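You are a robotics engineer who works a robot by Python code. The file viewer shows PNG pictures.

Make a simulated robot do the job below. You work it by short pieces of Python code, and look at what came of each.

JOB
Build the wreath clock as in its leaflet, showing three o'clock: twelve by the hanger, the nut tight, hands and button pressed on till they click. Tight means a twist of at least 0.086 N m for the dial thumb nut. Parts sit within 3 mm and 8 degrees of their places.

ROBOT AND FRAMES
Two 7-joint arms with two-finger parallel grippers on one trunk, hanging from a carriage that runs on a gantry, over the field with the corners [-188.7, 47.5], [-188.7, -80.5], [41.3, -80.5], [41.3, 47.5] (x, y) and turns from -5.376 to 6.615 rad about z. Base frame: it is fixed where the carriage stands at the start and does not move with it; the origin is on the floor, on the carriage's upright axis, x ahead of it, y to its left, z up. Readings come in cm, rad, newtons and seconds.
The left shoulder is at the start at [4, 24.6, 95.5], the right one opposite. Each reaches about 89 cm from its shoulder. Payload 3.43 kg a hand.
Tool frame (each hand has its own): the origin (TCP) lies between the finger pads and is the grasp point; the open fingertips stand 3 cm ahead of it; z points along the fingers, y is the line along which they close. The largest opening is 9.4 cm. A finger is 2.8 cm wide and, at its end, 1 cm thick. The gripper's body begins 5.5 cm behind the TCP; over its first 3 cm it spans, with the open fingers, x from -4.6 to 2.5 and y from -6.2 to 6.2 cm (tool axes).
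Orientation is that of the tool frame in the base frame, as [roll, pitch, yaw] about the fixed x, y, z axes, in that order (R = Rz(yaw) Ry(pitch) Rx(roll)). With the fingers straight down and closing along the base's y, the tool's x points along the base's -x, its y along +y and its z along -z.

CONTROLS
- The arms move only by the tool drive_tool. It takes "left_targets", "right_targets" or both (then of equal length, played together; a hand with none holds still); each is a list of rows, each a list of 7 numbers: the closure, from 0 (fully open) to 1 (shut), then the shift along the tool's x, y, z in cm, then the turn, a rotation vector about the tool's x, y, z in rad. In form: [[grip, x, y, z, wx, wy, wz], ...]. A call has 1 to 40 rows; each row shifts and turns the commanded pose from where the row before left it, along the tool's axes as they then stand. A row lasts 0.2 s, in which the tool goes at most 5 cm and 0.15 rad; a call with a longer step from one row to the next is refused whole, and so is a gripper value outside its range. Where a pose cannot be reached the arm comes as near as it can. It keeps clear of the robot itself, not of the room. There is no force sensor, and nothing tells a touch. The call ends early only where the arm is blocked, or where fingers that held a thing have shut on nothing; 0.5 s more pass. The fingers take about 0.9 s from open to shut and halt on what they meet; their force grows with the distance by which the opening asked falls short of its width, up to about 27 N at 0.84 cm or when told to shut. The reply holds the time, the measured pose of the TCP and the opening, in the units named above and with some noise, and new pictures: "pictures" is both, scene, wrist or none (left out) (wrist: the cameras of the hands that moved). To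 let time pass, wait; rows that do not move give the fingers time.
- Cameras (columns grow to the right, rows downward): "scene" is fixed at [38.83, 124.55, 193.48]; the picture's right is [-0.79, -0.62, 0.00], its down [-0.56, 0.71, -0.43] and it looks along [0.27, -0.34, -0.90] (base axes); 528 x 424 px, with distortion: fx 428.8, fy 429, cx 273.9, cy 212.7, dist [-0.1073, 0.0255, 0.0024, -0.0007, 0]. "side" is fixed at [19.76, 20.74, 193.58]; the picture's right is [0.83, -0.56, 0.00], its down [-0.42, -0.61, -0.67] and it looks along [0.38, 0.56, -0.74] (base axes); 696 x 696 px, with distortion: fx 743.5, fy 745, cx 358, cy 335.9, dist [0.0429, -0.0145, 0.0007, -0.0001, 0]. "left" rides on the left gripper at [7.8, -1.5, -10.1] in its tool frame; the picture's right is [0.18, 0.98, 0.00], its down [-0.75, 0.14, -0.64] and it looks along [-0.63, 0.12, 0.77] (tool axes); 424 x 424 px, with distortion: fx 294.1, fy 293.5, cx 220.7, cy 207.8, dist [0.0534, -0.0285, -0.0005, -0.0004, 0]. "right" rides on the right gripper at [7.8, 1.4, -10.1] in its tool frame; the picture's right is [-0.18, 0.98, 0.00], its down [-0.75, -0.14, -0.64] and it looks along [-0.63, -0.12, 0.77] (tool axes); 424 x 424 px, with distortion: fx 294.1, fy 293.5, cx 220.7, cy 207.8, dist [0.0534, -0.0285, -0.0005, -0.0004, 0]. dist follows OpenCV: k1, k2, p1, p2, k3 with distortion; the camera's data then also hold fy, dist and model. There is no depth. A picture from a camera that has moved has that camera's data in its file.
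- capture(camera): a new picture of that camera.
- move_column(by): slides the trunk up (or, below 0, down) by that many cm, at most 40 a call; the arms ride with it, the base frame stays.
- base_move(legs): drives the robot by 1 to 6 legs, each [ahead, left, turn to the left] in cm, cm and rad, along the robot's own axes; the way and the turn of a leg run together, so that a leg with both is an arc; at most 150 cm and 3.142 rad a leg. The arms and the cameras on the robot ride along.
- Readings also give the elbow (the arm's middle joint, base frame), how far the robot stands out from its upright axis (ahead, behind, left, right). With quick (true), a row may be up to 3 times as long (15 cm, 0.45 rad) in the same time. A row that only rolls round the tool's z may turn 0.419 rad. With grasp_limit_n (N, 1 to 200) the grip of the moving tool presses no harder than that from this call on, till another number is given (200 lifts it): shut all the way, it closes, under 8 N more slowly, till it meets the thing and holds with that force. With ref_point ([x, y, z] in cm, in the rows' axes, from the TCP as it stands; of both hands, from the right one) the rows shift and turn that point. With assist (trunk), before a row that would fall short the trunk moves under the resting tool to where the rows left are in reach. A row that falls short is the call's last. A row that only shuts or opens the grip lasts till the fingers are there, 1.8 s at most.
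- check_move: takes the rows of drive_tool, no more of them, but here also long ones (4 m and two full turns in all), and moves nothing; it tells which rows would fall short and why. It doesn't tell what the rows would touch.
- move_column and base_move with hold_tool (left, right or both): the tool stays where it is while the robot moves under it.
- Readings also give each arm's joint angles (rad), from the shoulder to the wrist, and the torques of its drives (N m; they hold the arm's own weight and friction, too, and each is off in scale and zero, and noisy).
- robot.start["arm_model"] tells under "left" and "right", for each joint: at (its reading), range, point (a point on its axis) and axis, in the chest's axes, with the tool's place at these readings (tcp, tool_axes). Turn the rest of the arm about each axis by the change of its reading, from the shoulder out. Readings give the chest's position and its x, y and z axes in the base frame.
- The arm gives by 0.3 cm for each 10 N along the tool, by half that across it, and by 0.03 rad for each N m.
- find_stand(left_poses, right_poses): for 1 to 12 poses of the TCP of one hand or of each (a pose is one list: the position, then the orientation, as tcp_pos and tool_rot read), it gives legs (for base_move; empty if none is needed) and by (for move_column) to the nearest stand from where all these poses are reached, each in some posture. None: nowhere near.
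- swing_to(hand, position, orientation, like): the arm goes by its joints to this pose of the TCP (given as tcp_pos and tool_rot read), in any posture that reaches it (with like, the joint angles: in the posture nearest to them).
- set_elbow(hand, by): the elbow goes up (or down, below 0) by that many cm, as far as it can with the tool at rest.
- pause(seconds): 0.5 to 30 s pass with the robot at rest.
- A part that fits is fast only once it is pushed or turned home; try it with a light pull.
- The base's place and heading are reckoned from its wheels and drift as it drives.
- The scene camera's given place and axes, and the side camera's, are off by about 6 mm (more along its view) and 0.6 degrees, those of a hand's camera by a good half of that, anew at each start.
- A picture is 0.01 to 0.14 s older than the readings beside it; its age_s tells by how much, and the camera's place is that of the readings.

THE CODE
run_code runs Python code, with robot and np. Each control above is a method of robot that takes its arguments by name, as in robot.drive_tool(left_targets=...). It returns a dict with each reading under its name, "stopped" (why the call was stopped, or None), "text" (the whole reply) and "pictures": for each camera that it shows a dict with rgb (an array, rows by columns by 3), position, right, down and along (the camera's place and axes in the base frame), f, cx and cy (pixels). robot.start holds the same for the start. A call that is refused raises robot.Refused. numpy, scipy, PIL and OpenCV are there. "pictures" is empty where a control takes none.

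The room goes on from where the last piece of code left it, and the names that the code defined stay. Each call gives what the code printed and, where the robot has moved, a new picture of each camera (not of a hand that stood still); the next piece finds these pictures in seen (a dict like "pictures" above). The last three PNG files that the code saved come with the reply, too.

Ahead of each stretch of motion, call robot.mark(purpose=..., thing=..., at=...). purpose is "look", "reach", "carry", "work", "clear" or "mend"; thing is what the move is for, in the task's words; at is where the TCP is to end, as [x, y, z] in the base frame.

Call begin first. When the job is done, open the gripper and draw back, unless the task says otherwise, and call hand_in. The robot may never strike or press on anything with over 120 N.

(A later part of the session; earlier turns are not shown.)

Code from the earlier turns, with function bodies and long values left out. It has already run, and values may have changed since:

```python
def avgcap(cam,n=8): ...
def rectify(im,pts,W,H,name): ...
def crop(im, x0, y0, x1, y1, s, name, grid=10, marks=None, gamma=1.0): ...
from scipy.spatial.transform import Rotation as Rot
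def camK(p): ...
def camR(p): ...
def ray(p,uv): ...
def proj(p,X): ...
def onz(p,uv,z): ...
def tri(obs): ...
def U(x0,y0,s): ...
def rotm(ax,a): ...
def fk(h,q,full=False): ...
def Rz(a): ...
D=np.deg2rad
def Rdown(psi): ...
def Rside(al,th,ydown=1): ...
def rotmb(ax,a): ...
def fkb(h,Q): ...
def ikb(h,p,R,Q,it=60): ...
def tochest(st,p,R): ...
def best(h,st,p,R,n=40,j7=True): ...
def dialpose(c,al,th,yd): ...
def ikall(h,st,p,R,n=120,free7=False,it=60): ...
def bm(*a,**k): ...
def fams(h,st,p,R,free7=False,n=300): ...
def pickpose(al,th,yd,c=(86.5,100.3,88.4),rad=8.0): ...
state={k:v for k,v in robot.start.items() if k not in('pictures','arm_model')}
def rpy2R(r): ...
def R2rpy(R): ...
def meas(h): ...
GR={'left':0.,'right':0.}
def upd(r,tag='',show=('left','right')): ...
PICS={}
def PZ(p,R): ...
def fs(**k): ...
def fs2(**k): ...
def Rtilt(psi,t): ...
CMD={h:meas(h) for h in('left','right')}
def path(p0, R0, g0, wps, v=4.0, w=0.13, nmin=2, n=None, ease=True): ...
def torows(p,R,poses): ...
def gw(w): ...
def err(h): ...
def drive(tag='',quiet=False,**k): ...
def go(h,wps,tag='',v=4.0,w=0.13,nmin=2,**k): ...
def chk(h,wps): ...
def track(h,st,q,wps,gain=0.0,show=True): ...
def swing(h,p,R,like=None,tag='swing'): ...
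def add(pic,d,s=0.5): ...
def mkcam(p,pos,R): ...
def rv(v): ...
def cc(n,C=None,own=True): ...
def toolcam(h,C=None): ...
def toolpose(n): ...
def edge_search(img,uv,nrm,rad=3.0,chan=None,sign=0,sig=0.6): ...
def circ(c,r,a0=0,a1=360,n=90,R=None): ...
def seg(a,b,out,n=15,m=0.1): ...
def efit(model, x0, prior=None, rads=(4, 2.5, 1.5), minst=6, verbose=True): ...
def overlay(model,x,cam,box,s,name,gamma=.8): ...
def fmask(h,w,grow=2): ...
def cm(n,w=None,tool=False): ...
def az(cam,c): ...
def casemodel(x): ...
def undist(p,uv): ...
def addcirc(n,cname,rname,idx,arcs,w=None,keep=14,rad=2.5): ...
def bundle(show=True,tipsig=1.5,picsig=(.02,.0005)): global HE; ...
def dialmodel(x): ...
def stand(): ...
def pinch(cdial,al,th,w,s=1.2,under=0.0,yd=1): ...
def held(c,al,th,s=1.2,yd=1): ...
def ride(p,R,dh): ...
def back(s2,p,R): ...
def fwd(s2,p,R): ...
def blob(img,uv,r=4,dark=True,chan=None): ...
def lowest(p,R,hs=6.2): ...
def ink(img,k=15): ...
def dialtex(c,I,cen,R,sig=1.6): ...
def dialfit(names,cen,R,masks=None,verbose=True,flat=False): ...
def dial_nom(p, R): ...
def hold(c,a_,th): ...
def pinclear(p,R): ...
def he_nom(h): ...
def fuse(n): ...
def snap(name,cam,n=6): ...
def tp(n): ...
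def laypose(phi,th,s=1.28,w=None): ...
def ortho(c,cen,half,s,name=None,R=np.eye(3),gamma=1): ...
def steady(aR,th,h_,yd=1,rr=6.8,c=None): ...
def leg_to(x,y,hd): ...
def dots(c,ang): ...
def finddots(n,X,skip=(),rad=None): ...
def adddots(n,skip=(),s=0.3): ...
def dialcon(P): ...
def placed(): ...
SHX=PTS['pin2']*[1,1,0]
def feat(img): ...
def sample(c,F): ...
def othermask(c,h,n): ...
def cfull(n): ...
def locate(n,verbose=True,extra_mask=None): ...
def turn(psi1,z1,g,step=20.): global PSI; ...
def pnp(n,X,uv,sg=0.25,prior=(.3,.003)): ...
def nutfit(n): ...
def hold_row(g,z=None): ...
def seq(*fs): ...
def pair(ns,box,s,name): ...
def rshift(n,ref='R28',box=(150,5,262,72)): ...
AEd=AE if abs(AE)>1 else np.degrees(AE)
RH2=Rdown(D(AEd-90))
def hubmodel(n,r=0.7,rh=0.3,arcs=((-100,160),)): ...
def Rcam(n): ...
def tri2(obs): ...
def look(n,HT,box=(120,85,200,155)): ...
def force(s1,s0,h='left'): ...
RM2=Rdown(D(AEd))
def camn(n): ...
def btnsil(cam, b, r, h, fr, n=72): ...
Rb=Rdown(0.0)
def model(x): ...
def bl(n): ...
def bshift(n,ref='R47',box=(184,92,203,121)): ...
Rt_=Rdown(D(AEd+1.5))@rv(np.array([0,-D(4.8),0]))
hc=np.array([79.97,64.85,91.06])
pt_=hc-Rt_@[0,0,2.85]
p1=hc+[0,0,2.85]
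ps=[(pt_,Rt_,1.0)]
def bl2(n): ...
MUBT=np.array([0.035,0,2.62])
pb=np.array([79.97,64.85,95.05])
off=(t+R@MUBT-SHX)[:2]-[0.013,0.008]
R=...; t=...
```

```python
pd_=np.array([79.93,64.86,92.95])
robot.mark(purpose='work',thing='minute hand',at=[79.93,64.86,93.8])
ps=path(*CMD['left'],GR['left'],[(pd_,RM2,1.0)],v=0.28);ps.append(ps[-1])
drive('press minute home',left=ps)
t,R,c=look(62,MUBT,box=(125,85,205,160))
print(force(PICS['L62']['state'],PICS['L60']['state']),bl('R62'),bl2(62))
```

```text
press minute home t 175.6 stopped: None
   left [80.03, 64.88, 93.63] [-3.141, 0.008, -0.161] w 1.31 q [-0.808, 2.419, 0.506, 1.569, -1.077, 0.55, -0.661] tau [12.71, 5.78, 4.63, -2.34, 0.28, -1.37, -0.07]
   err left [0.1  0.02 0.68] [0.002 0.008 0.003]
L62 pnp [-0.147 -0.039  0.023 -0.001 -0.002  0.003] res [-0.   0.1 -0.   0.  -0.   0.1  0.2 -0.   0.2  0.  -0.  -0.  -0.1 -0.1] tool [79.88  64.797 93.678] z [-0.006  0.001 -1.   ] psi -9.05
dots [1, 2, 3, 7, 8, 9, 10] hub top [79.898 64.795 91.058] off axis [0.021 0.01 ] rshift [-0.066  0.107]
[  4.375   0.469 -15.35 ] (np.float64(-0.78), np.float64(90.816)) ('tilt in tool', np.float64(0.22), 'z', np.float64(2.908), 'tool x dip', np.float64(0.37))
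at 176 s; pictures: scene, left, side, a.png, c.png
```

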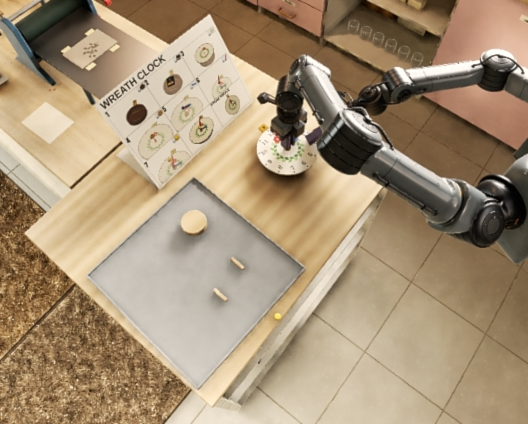

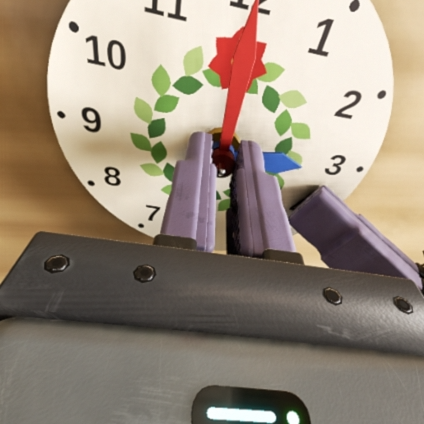

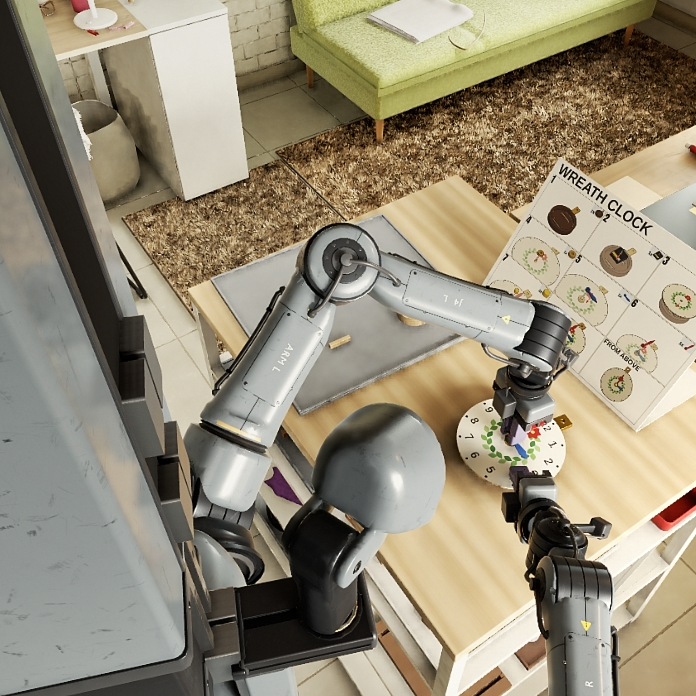

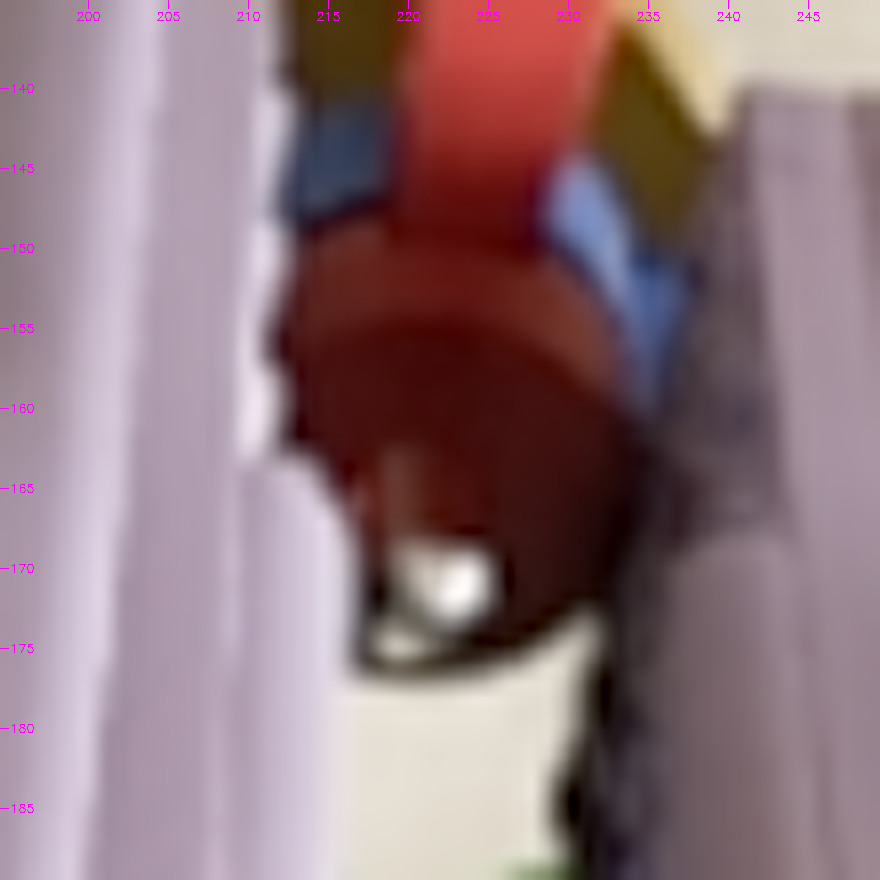

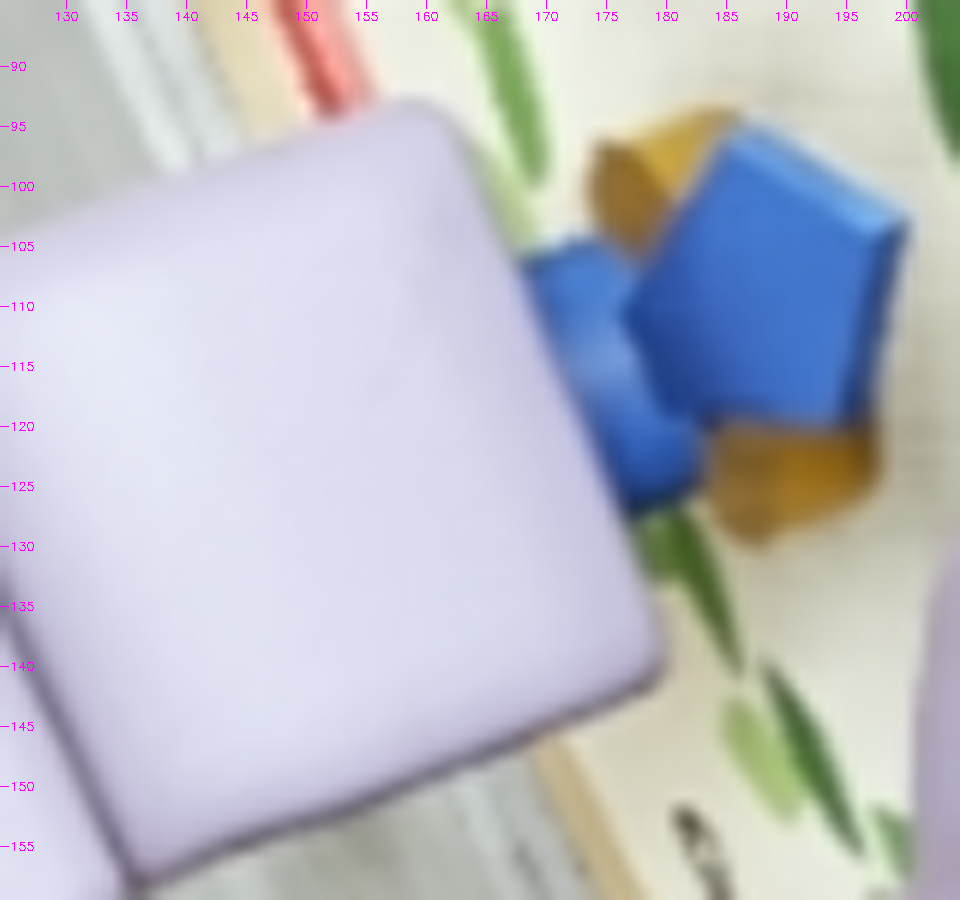

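```python
pe=np.array([79.94,64.86,93.88])
robot.mark(purpose='work',thing='minute hand',at=[float(v) for v in pe])
ps=path(*CMD['left'],GR['left'],[(pe,RM2,1.0)],v=0.35);ps+=[ps[-1]]*3
drive('pull minute',left=ps)
t,R,c=look(63,MUBT,box=(125,85,205,160))
print(force(PICS['L63']['state'],PICS['L58']['state']),bl('R63'),bl2(63))
```

```text
pull minute t 177.1 stopped: None
   left [80.02, 64.86, 93.74] [-3.139, 0.006, -0.168] w 1.3 q [-0.801, 2.423, 0.503, 1.569, -1.079, 0.553, -0.67] tau [19.28, 7.48, 8.3, -3.53, -0.29, -0.28, -0.07]
   err left [ 0.08  0.   -0.14] [ 0.004  0.005 -0.004]
L63 pnp [-0.148 -0.114  0.14  -0.003  0.     0.002] res [-0.  -0.5 -0.1  0.2 -0.1  0.2  0.1 -0.   0.1 -0.  -0.   0.   0.  -0. ] tool [79.879 64.757 93.915] z [-0.006  0.    -1.   ] psi -9.54
dots [1, 2, 3, 7, 8, 9, 10] hub top [79.899 64.753 91.295] off axis [ 0.021 -0.033] rshift [-0.393  0.224]
[-0.286 -0.352 -0.24 ] (np.float64(-0.94), np.float64(91.065)) ('tilt in tool', np.float64(0.37), 'z', np.float64(2.888), 'tool x dip', np.float64(0.32))
at 177 s; pictures: scene, side, a.png, c.png
```

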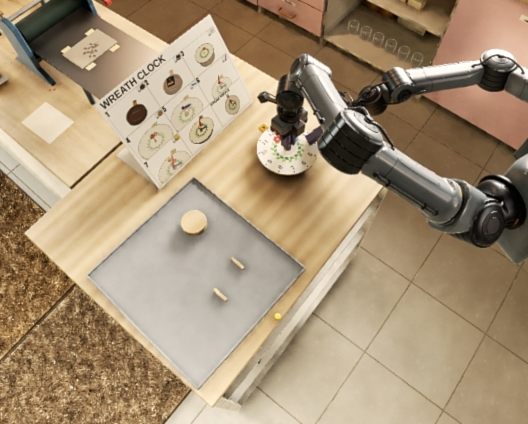

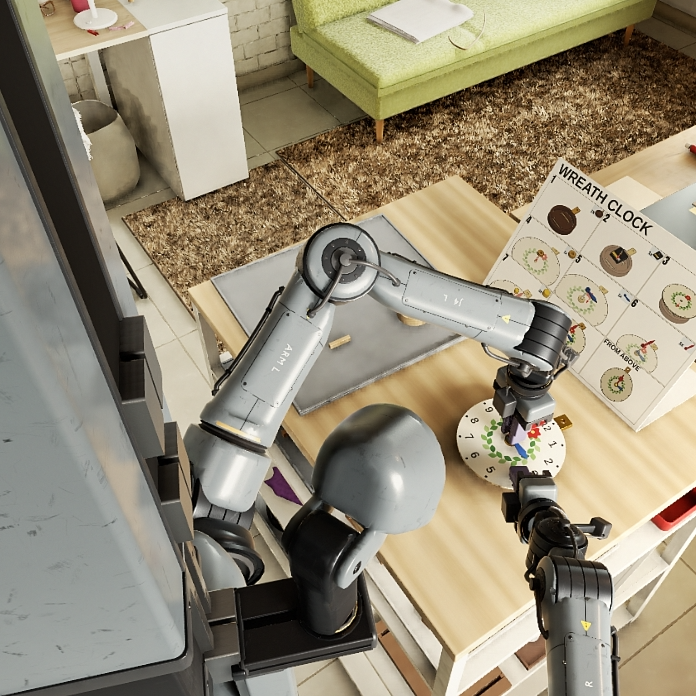

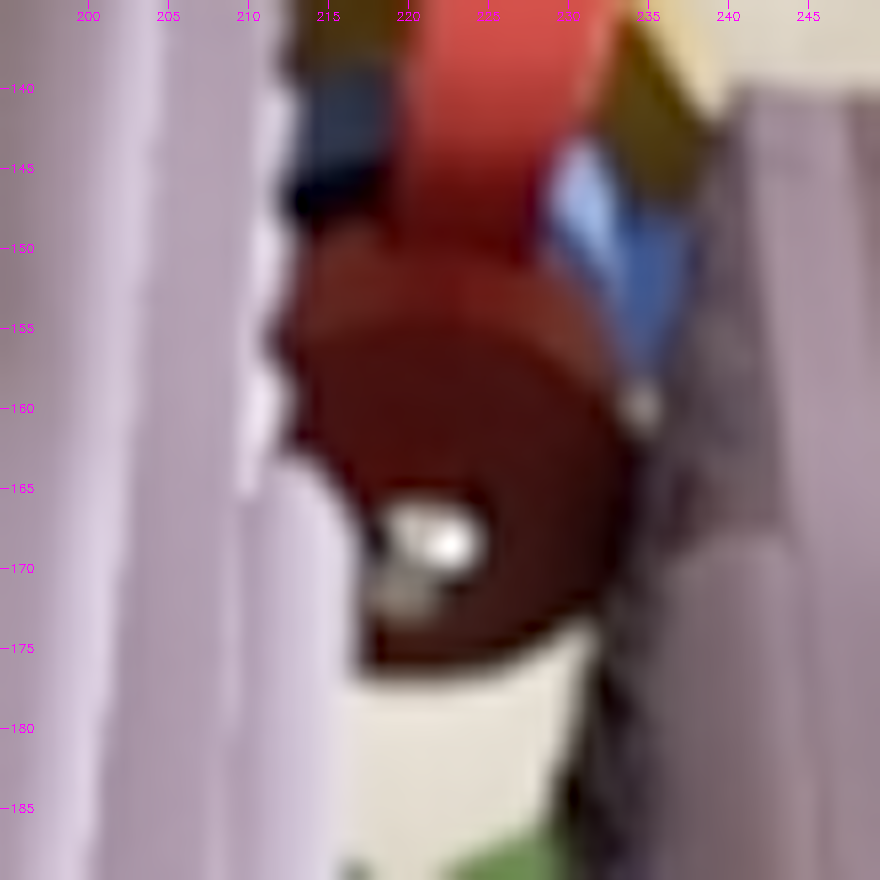

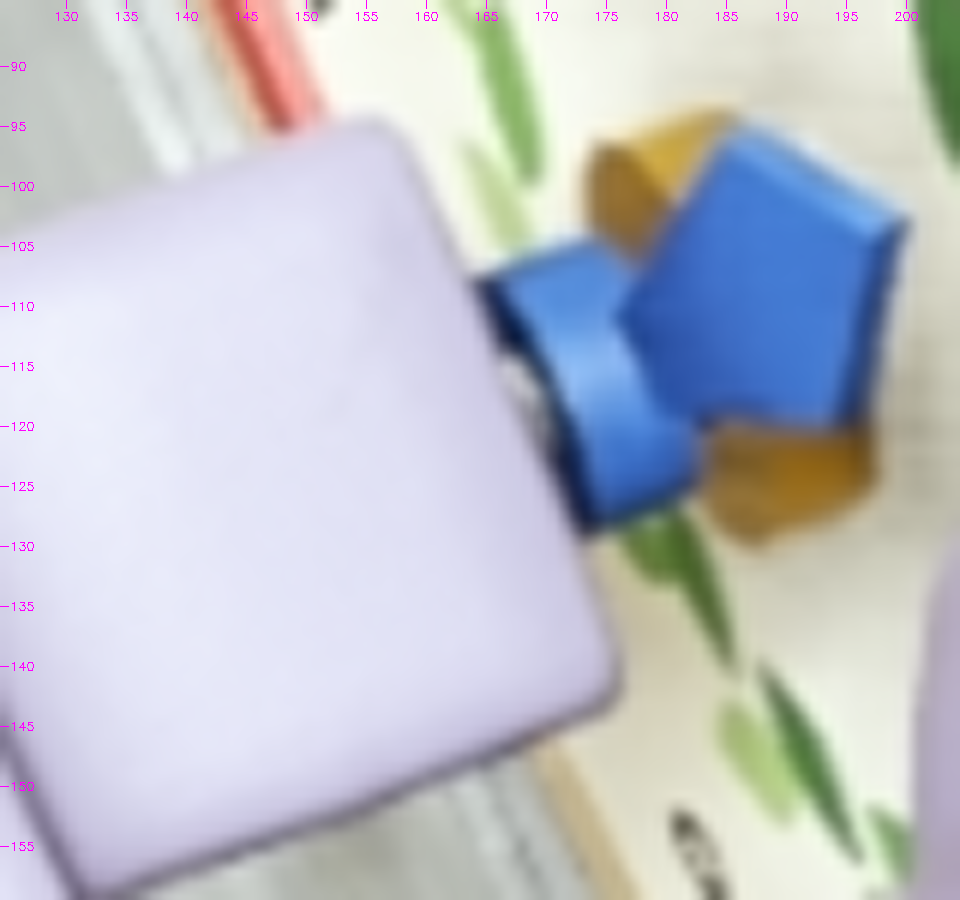

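```python
MUBT=np.array([0.035,0,2.47])
robot.mark(purpose='mend',thing='minute hand',at=[79.95,64.87,93.65])
pu=np.array([79.95,64.865,96.0]);pb=np.array([79.95,64.87,94.92])
ps=path(*CMD['left'],GR['left'],[(pu,RM2,1.0)],v=0.7)+path(pu,RM2,1.0,[(pb,RM2,1.0)],v=0.45)
drive('lift and lower minute',left=ps)
t,R,c=look(64,MUBT,box=(115,85,195,160))
off=(t+R@MUBT-SHX)[:2]-[0.018,0.008]
if np.linalg.norm(off)<0.04:
    go('left',[(pb+[-off[0]*.7,-off[1]*.7,-0.95],RM2,1.0)],'enter minute',v=0.25)
    t,R,c=look(65,MUBT,box=(125,85,205,160))
    print(force(PICS['L65']['state'],PICS['L64']['state']),CMD['left'][0])
    if t[2]<94.15:
        robot.mark(purpose='work',thing='minute hand',at=[79.95,64.87,93.65])
        pd_=CMD['left'][0].copy();pd_[2]=93.18
        ps=path(*CMD['left'],GR['left'],[(pd_,RM2,1.0)],v=0.25);ps.append(ps[-1])
        drive('press minute home',left=ps)
        t,R,c=look(66,MUBT,box=(125,85,205,160))
        print(force(PICS['L66']['state'],PICS['L64']['state']),bl('R66'),bl2(66))
```

```text
lift and lower minute t 179.1 stopped: None
   left [79.94, 64.91, 94.9] [-3.139, 0.006, -0.168] w 1.3 q [-0.78, 2.428, 0.496, 1.567, -1.089, 0.572, -0.677] tau [18.69, 7.4, 8.63, -3.78, -0.24, -0.41, -0.08]
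   err left [-0.01  0.04 -0.02] [ 0.004  0.005 -0.004]
L64 pnp [-0.087 -0.073  0.024 -0.002 -0.001  0.002] res [-0.  -0.  -0.   0.1  0.1  0.   0.1 -0.1  0.  -0.1 -0.1  0. ] tool [79.873 64.815 94.952] z [-0.006  0.002 -1.   ] psi -9.59
dots [2, 3, 7, 8, 9, 10] hub top [79.894 64.813 92.482] off axis [0.017 0.027] rshift [-0.386  0.244]
enter minute t 180.4 stopped: None
   left [80.13, 64.96, 94.0] [-3.139, 0.006, -0.168] w 1.3 q [-0.796, 2.426, 0.496, 1.569, -1.075, 0.56, -0.67] tau [19.04, 7.04, 8.26, -3.65, -0.26, -0.38, -0.1]
   err left [0.179 0.103 0.03 ] [ 0.004  0.005 -0.004]
L65 pnp [-0.143 -0.153  0.1   -0.    -0.     0.002] res [ 0.  -0.  -0.1  0.1  0.1 -0. ] tool [79.915 64.832 94.134] z [-0.005  0.004 -1.   ] psi -9.58
dots [1, 2, 3] hub top [79.936 64.835 91.664] off axis [0.059 0.05 ] rshift [-0.39   0.239]
[-0.206  0.363  0.069] [79.951 64.857 93.97 ]
press minute home t 181.5 stopped: None
   left [79.96, 64.79, 93.6] [3.14, 0.004, -0.17] w 1.3 q [-0.803, 2.421, 0.496, 1.573, -1.066, 0.552, -0.667] tau [16.03, 6.88, 5.59, -2.8, -0.36, -0.69, -0.13]
   err left [ 0.009 -0.067  0.42 ] [-0.001  0.004 -0.006]
L66 pnp [-0.125 -0.062  0.027 -0.001 -0.     0.003] res [-0.1  0.1  0.   0.   0.1  0.   0.2  0.1 -0.  -0.1 -0.1 -0.1] tool [79.877 64.799 93.667] z [-0.004 -0.    -1.   ] psi -9.56
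dots [2, 3, 7, 8, 9, 10] hub top [79.902 64.793 91.197] off axis [0.024 0.008] rshift [-0.146  0.175]
[ 0.802  1.732 -7.068] (np.float64(-0.77), np.float64(90.813)) ('tilt in tool', np.float64(0.25), 'z', np.float64(2.899), 'tool x dip', np.float64(0.23))
at 182 s; pictures: scene, side, a.png, c.png
```

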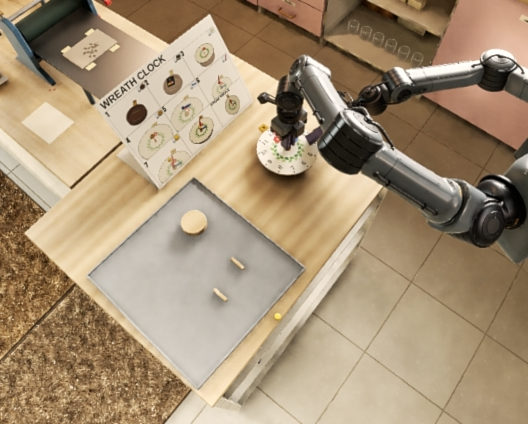

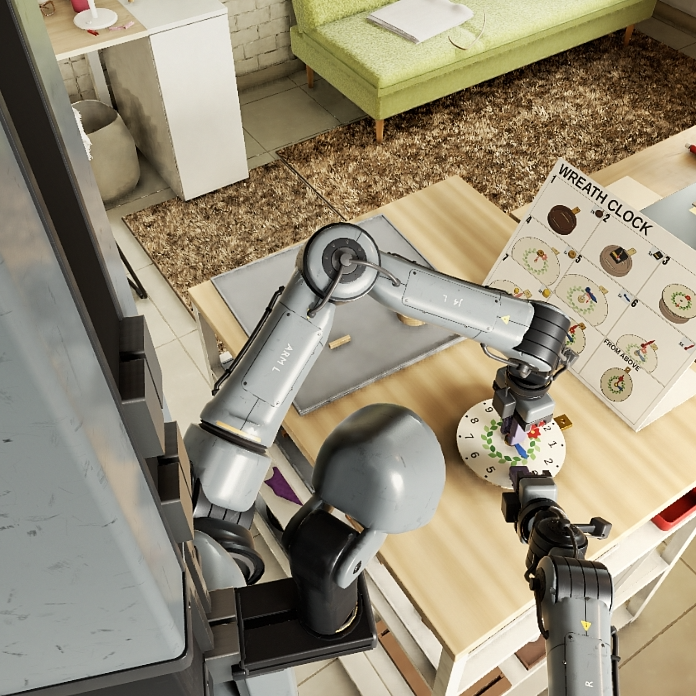

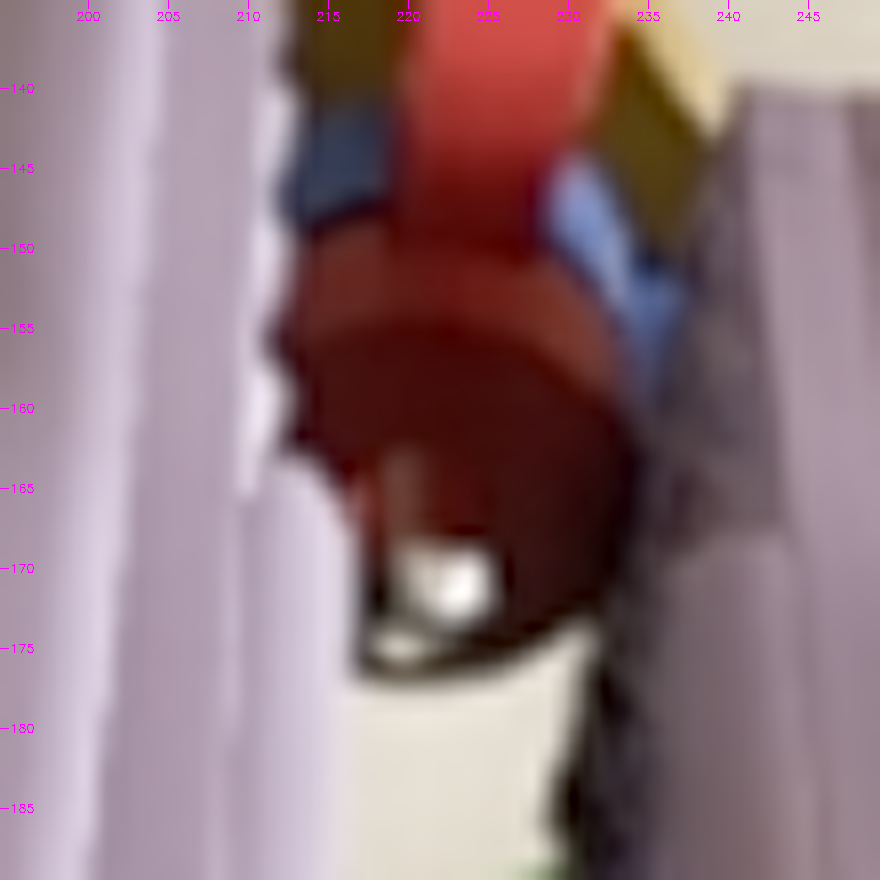

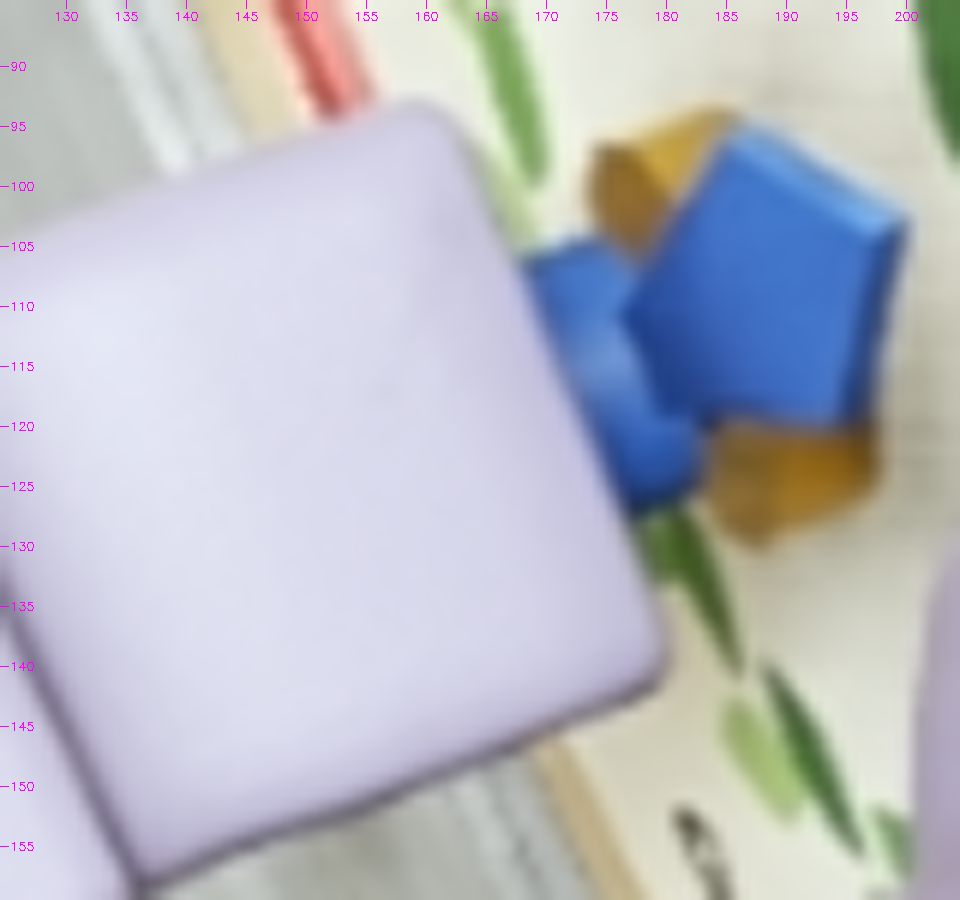

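```python
pe=CMD['left'][0].copy();pe[2]=93.73
robot.mark(purpose='work',thing='minute hand',at=[float(v) for v in pe])
ps=path(*CMD['left'],GR['left'],[(pe,RM2,1.0)],v=0.18);ps+=[ps[-1]]*2
drive('pull minute',left=ps)
t,R,c=look(67,MUBT,box=(125,85,205,160))
print(force(PICS['L67']['state'],PICS['L63']['state']),bl('R67'),bl2(67))
```

```text
pull minute t 182.8 stopped: None
   left [79.95, 64.77, 93.63] [-3.138, 0.005, -0.171] w 1.3 q [-0.801, 2.424, 0.494, 1.571, -1.068, 0.553, -0.667] tau [20.08, 7.52, 8.72, -4.09, -0.46, -0.28, -0.16]
   err left [-0.001 -0.087 -0.1  ] [ 0.004  0.004 -0.007]
L67 pnp [-0.121 -0.075 -0.009 -0.002  0.001  0.002] res [-0.1 -0.   0.1  0.2  0.1  0.1  0.2  0.   0.  -0.2 -0.1 -0. ] tool [79.873 64.775 93.667] z [-0.005  0.002 -1.   ] psi -9.62
dots [2, 3, 7, 8, 9, 10] hub top [79.896 64.774 91.197] off axis [ 0.018 -0.011] rshift [-0.609  0.367]
[-0.127  0.505  2.254] (np.float64(-0.79), np.float64(90.814)) ('tilt in tool', np.float64(0.15), 'z', np.float64(2.898), 'tool x dip', np.float64(0.29))
at 183 s; pictures: scene, side, a.png, c.png
```

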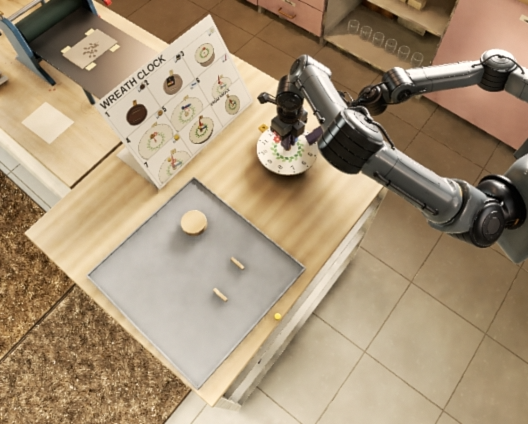

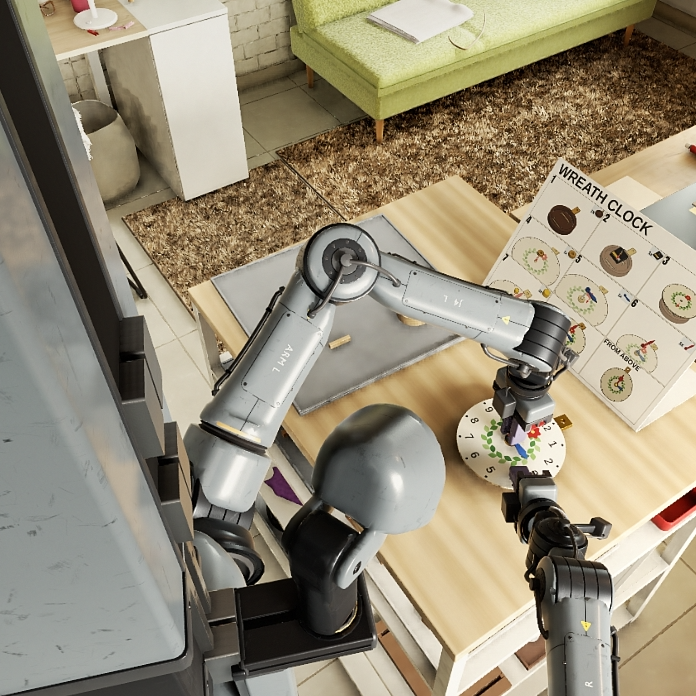

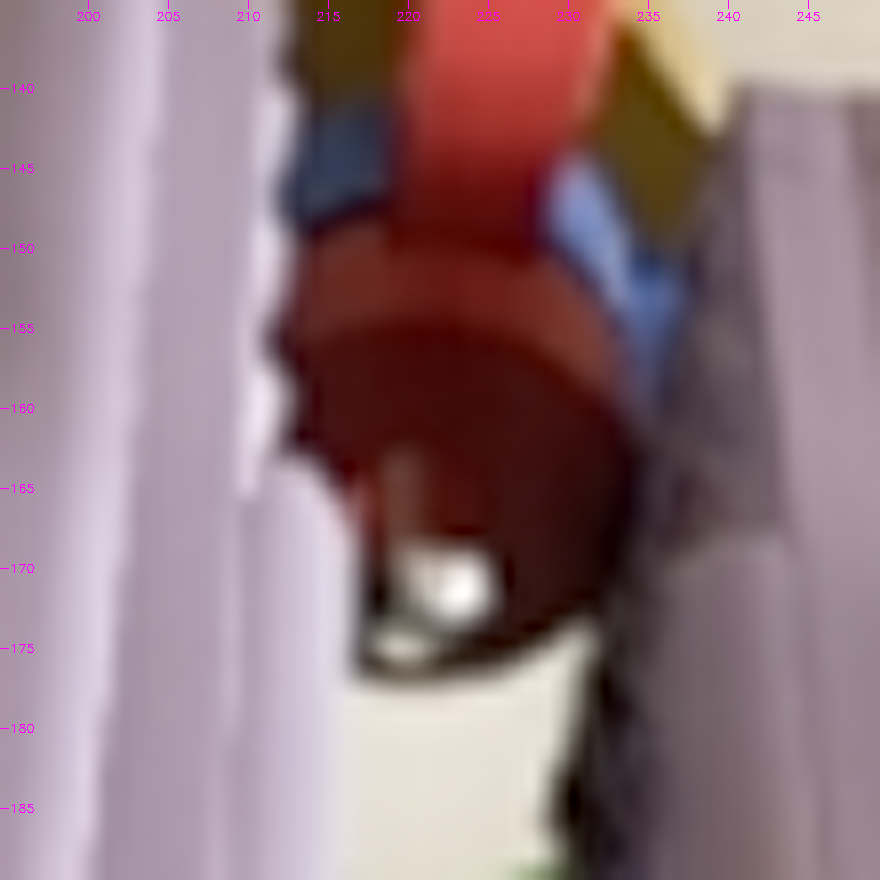

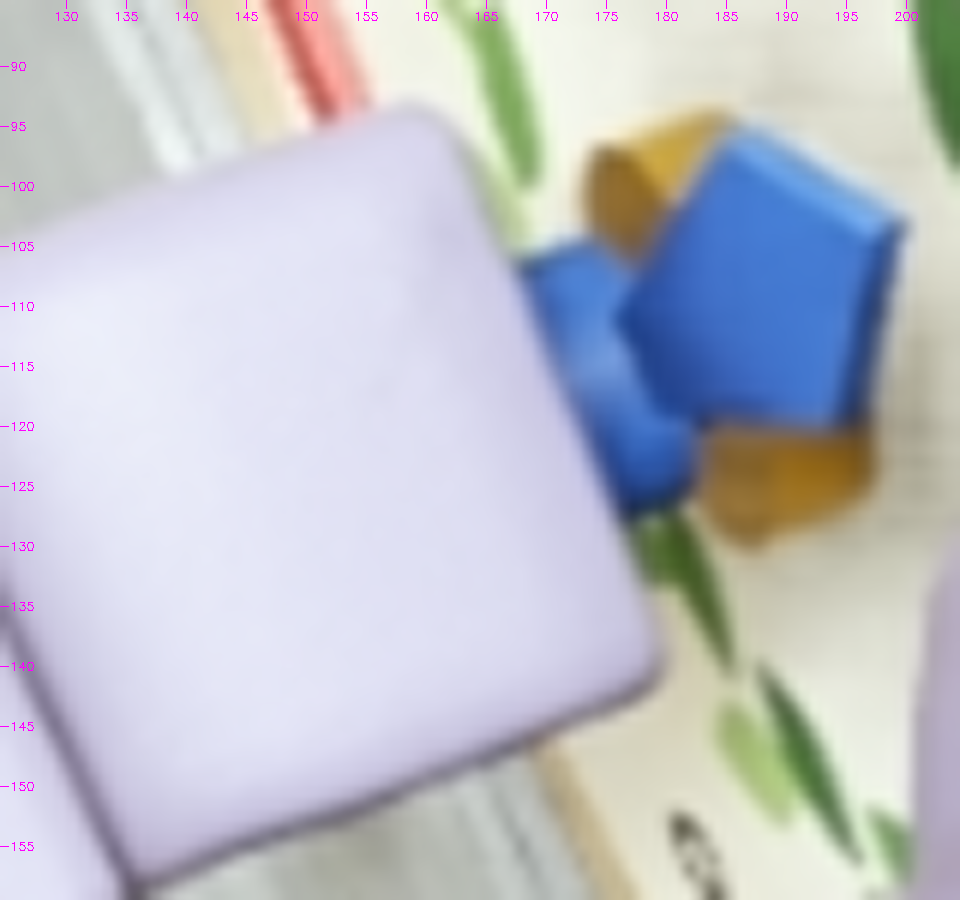

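```python
pn=CMD['left'][0].copy();pn[2]=93.57
robot.mark(purpose='clear',thing='minute hand',at=[float(v) for v in pn+[0,0,2.5]])
g=gw(3.0)
drive('release minute',left=[(pn,RM2,1.0),(pn,RM2,1.0),(pn,RM2,g)])
t,R,c=look(68,MUBT,box=(125,85,205,160))
b68=bl('R68');print(b68)
```

```text
release minute t 183.9 stopped: None
   left [79.85, 64.96, 93.56] [-3.14, 0.003, -0.171] w 3.01 q [-0.799, 2.419, 0.492, 1.576, -1.065, 0.55, -0.665] tau [18.19, 8.07, 8.44, -3.96, -0.3, -0.24, -0.12]
   err left [-0.101  0.103 -0.01 ] [ 0.002  0.003 -0.007]
L68 pnp [-0.143 -0.076  0.01  -0.002 -0.     0.003] res [-0.1 -0.   0.1  0.1  0.2 -0.  -0.  -0.1 -0.1  0. ] tool [79.819 64.896 93.596] z [-0.003  0.    -1.   ] psi -9.58
dots [2, 3, 8, 9, 10] hub top [79.846 64.891 91.126] off axis [-0.031  0.105] rshift [-0.33   0.255]
(np.float64(-0.71), np.float64(90.816))
at 184 s; pictures: scene, left, side, a.png, c.png
```

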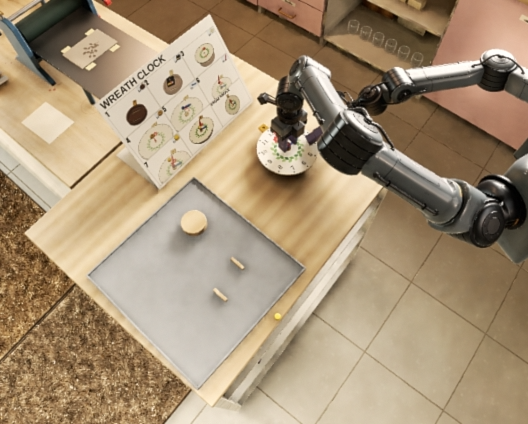

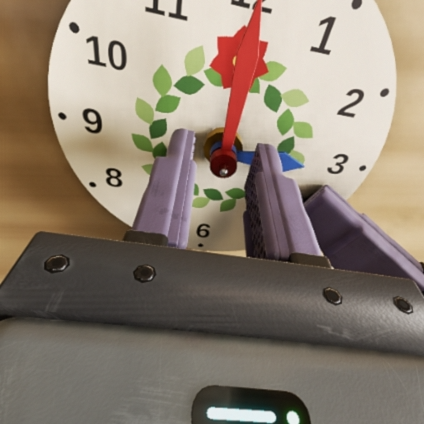

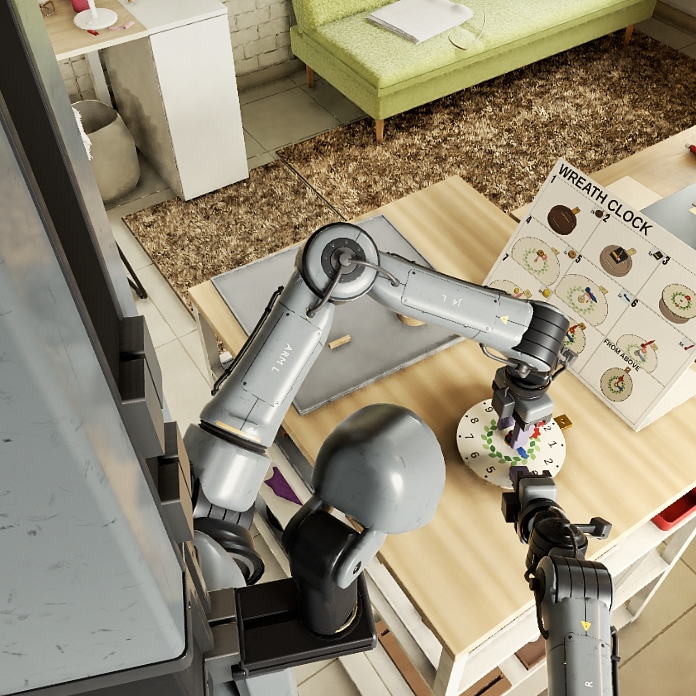

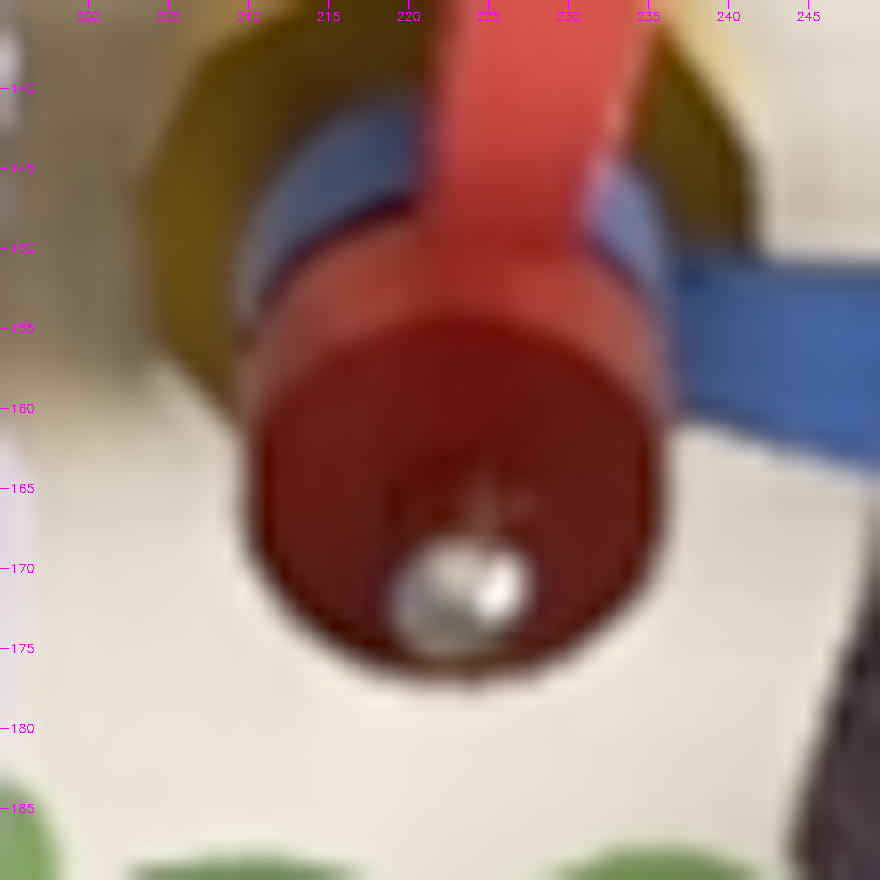

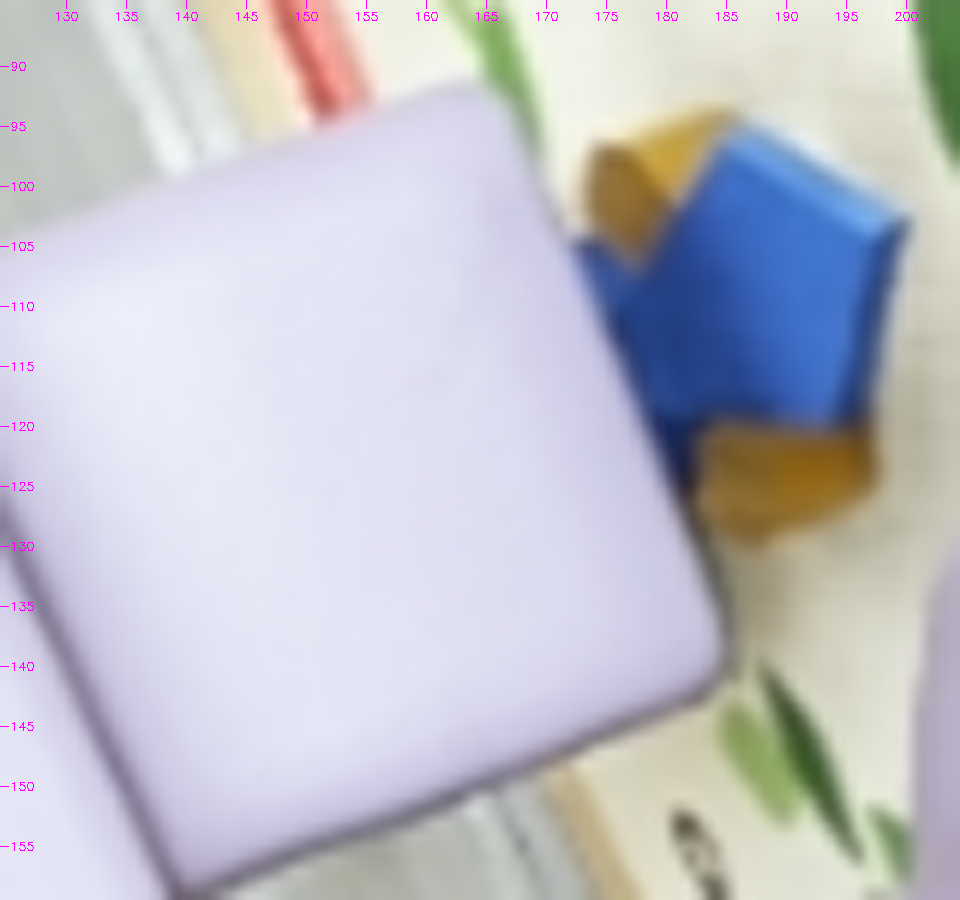

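```python
pg=np.array([52.38,105.11,89.15])
robot.mark(purpose='reach',thing='button',at=[float(v) for v in pg])
wps=[(pn+[0,0,2.5],RM2,g),(pn+[-1.4,2.3,3.9],RM2,g),(pg+[0.9,-1.3,4.2],Rb,g),(pg+[0,0,1.6],Rb,g),(pg,Rb,g)]
ps=path(*CMD['left'],GR['left'],wps,v=3.3,w=0.13)
ps=ps[:-1]+[((ps[-2][0]+pg*3)/4,Rb,g),ps[-1]]
txt=robot.check_move(left_targets=torows(*CMD['left'],ps))['text'];print(len(ps),txt)
for q in ps[:3]+ps[-5:]: print(q[0].round(2))
if 'every row' in txt:
    drive('to button',left=ps)
    snap('L69','left',6);snap('R69','right',6)
    crop(PICS['L69']['rgb'],180,125,265,210,10,'b.png',grid=5,marks=proj(toolcam('left'),[[0,0,2.3]]))
    crop(PICS['R69']['rgb'],130,80,210,150,12,'c.png',grid=5)
    print(rshift('R69'),bl('R69'),force(PICS['L69']['state'],PICS['L56']['state']))
```

```text
19 every row is in reach
[79.95 64.86 94.59]
[79.73 65.22 96.67]
[77.88 68.2  97.47]
[ 54.12 102.6   93.81]
[ 52.81 104.49  92.62]
[ 52.38 105.11  90.03]
[ 52.38 105.11  89.37]
[ 52.38 105.11  89.15]
to button t 188.1 stopped: None
   left [52.53, 105.28, 89.2] [-3.139, 0.003, -0.002] w 3.01 q [0.62, 2.323, -1.293, 1.915, -0.902, 0.393, -1.363] tau [0.53, 15.76, 8.32, -2.77, -0.27, -0.43, -0.1]
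   err left [0.15 0.17 0.05] [ 0.003  0.003 -0.002]
[-0.926  0.286] (np.float64(-0.76), np.float64(90.814)) [ 0.122 -0.269  0.686]
at 188 s; pictures: scene, left, side, b.png, c.png
```

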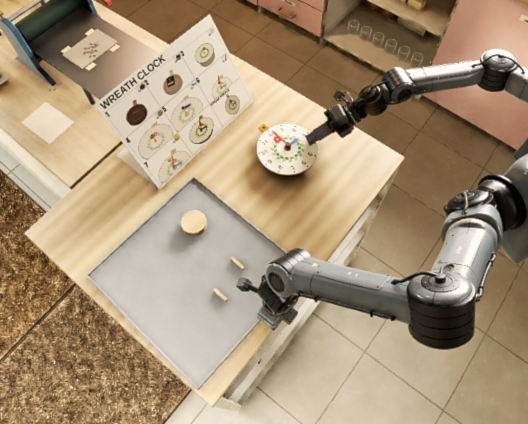

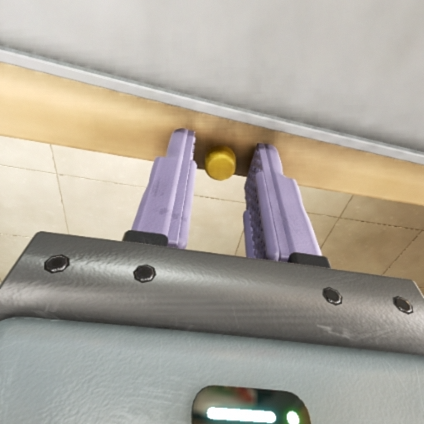

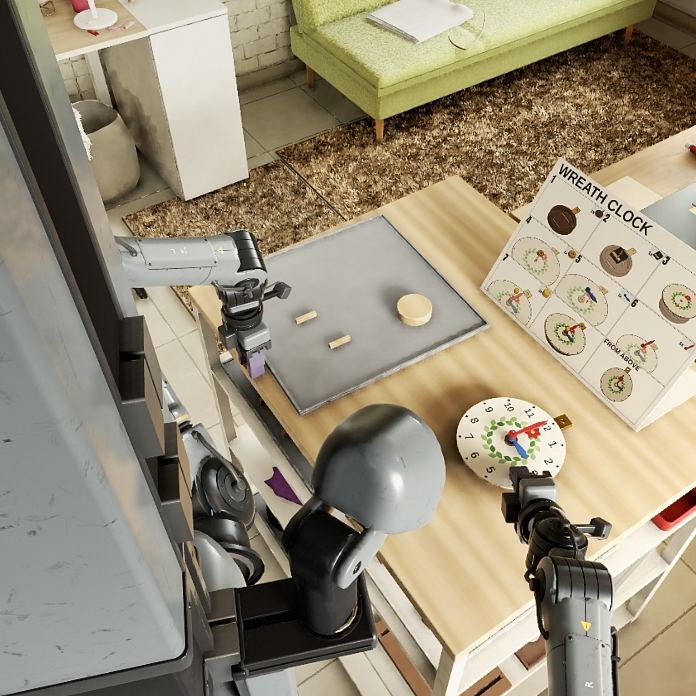

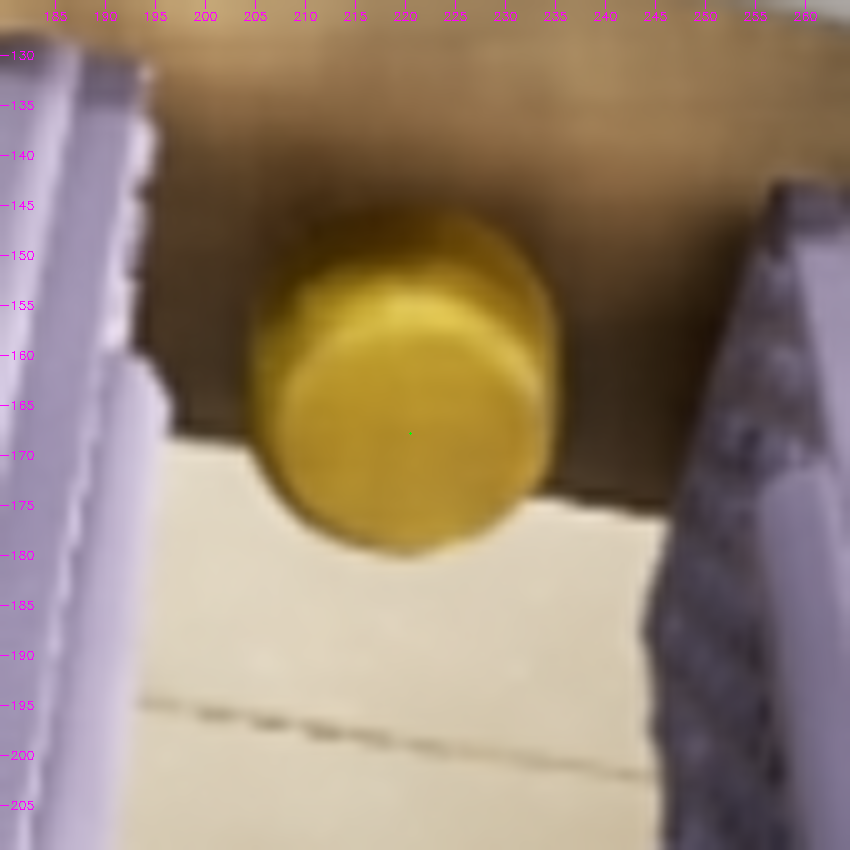

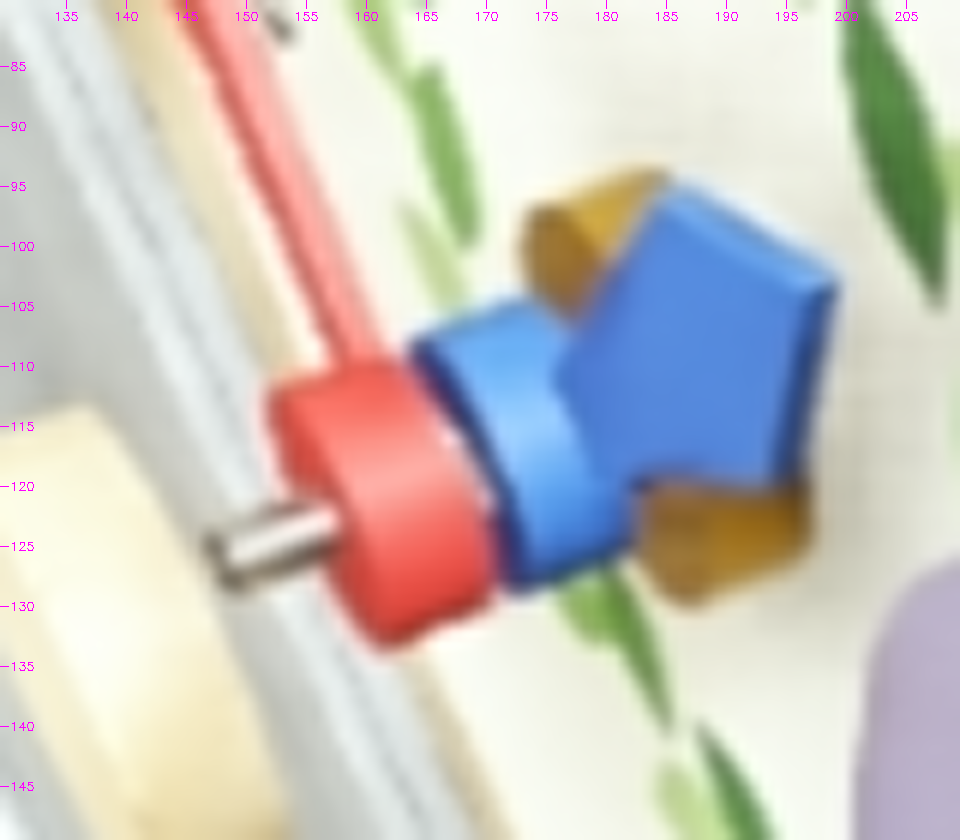

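```python
drive('grip button',left=[(pg,Rb,1.0)])
snap('L70','left',4)
crop(PICS['L70']['rgb'],180,125,265,210,10,'b.png',grid=5,marks=proj(toolcam('left'),[[0,0,2.3]]),gamma=.7)
BUT=np.array([0,0,2.3])
if 1.3<state['left_width']<1.7:
    pa=np.array([79.88,64.845,95.7])
    robot.mark(purpose='carry',thing='button',at=[float(x) for x in pa])
    wps=[(pg+[0.05,0,1.8],Rb,1.0),(pg+[3.0,-2.6,4.6],Rdown(D(-6)),1.0),(pa+[-1.7,2.6,1.2],Rdown(D(AEd-84)),1.0),(pa,RH2,1.0)]
    ps=path(*CMD['left'],GR['left'],wps,v=3.3,w=0.125)
    txt=robot.check_move(left_targets=torows(*CMD['left'],ps))['text'];print(len(ps),txt)
    if 'every row' in txt:
        drive('carry button',left=ps)
        t,R,c=look(71,BUT,box=(110,95,180,165))
```

```text
grip button t 189.1 stopped: None
   left [52.44, 105.17, 89.31] [-3.139, 0.003, -0.002] w 1.49 q [0.62, 2.325, -1.292, 1.915, -0.904, 0.394, -1.363] tau [-0.11, 15.8, 8.26, -2.99, -0.32, -0.3, -0.12]
   err left [0.06 0.06 0.16] [ 0.003  0.003 -0.002]
16 every row is in reach
carry button t 192.8 stopped: None
   left [79.96, 65.0, 95.68] [3.136, 0.001, -1.738] w 1.49 q [-0.768, 2.426, 0.504, 1.566, -1.108, 0.579, -2.255] tau [19.13, 7.04, 8.08, -3.37, -0.26, -0.39, -0.09]
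   err left [ 0.08   0.155 -0.02 ] [ 0.002  0.005 -0.004]
L71 pnp [-0.142 -0.21   0.005 -0.001  0.002  0.003] res [-0.1 -0.1 -0.1  0.2  0.1 -0.1  0.1 -0.1  0.   0.1] tool [79.82  64.733 95.761] z [-0.006  0.001 -1.   ] psi -99.34
dots [1, 7, 10, 11, 12] hub top [79.805 64.736 93.461] off axis [-0.073 -0.049] rshift [-0.642  0.215]
at 193 s; pictures: scene, left, side, b.png, a.png, c.png
```

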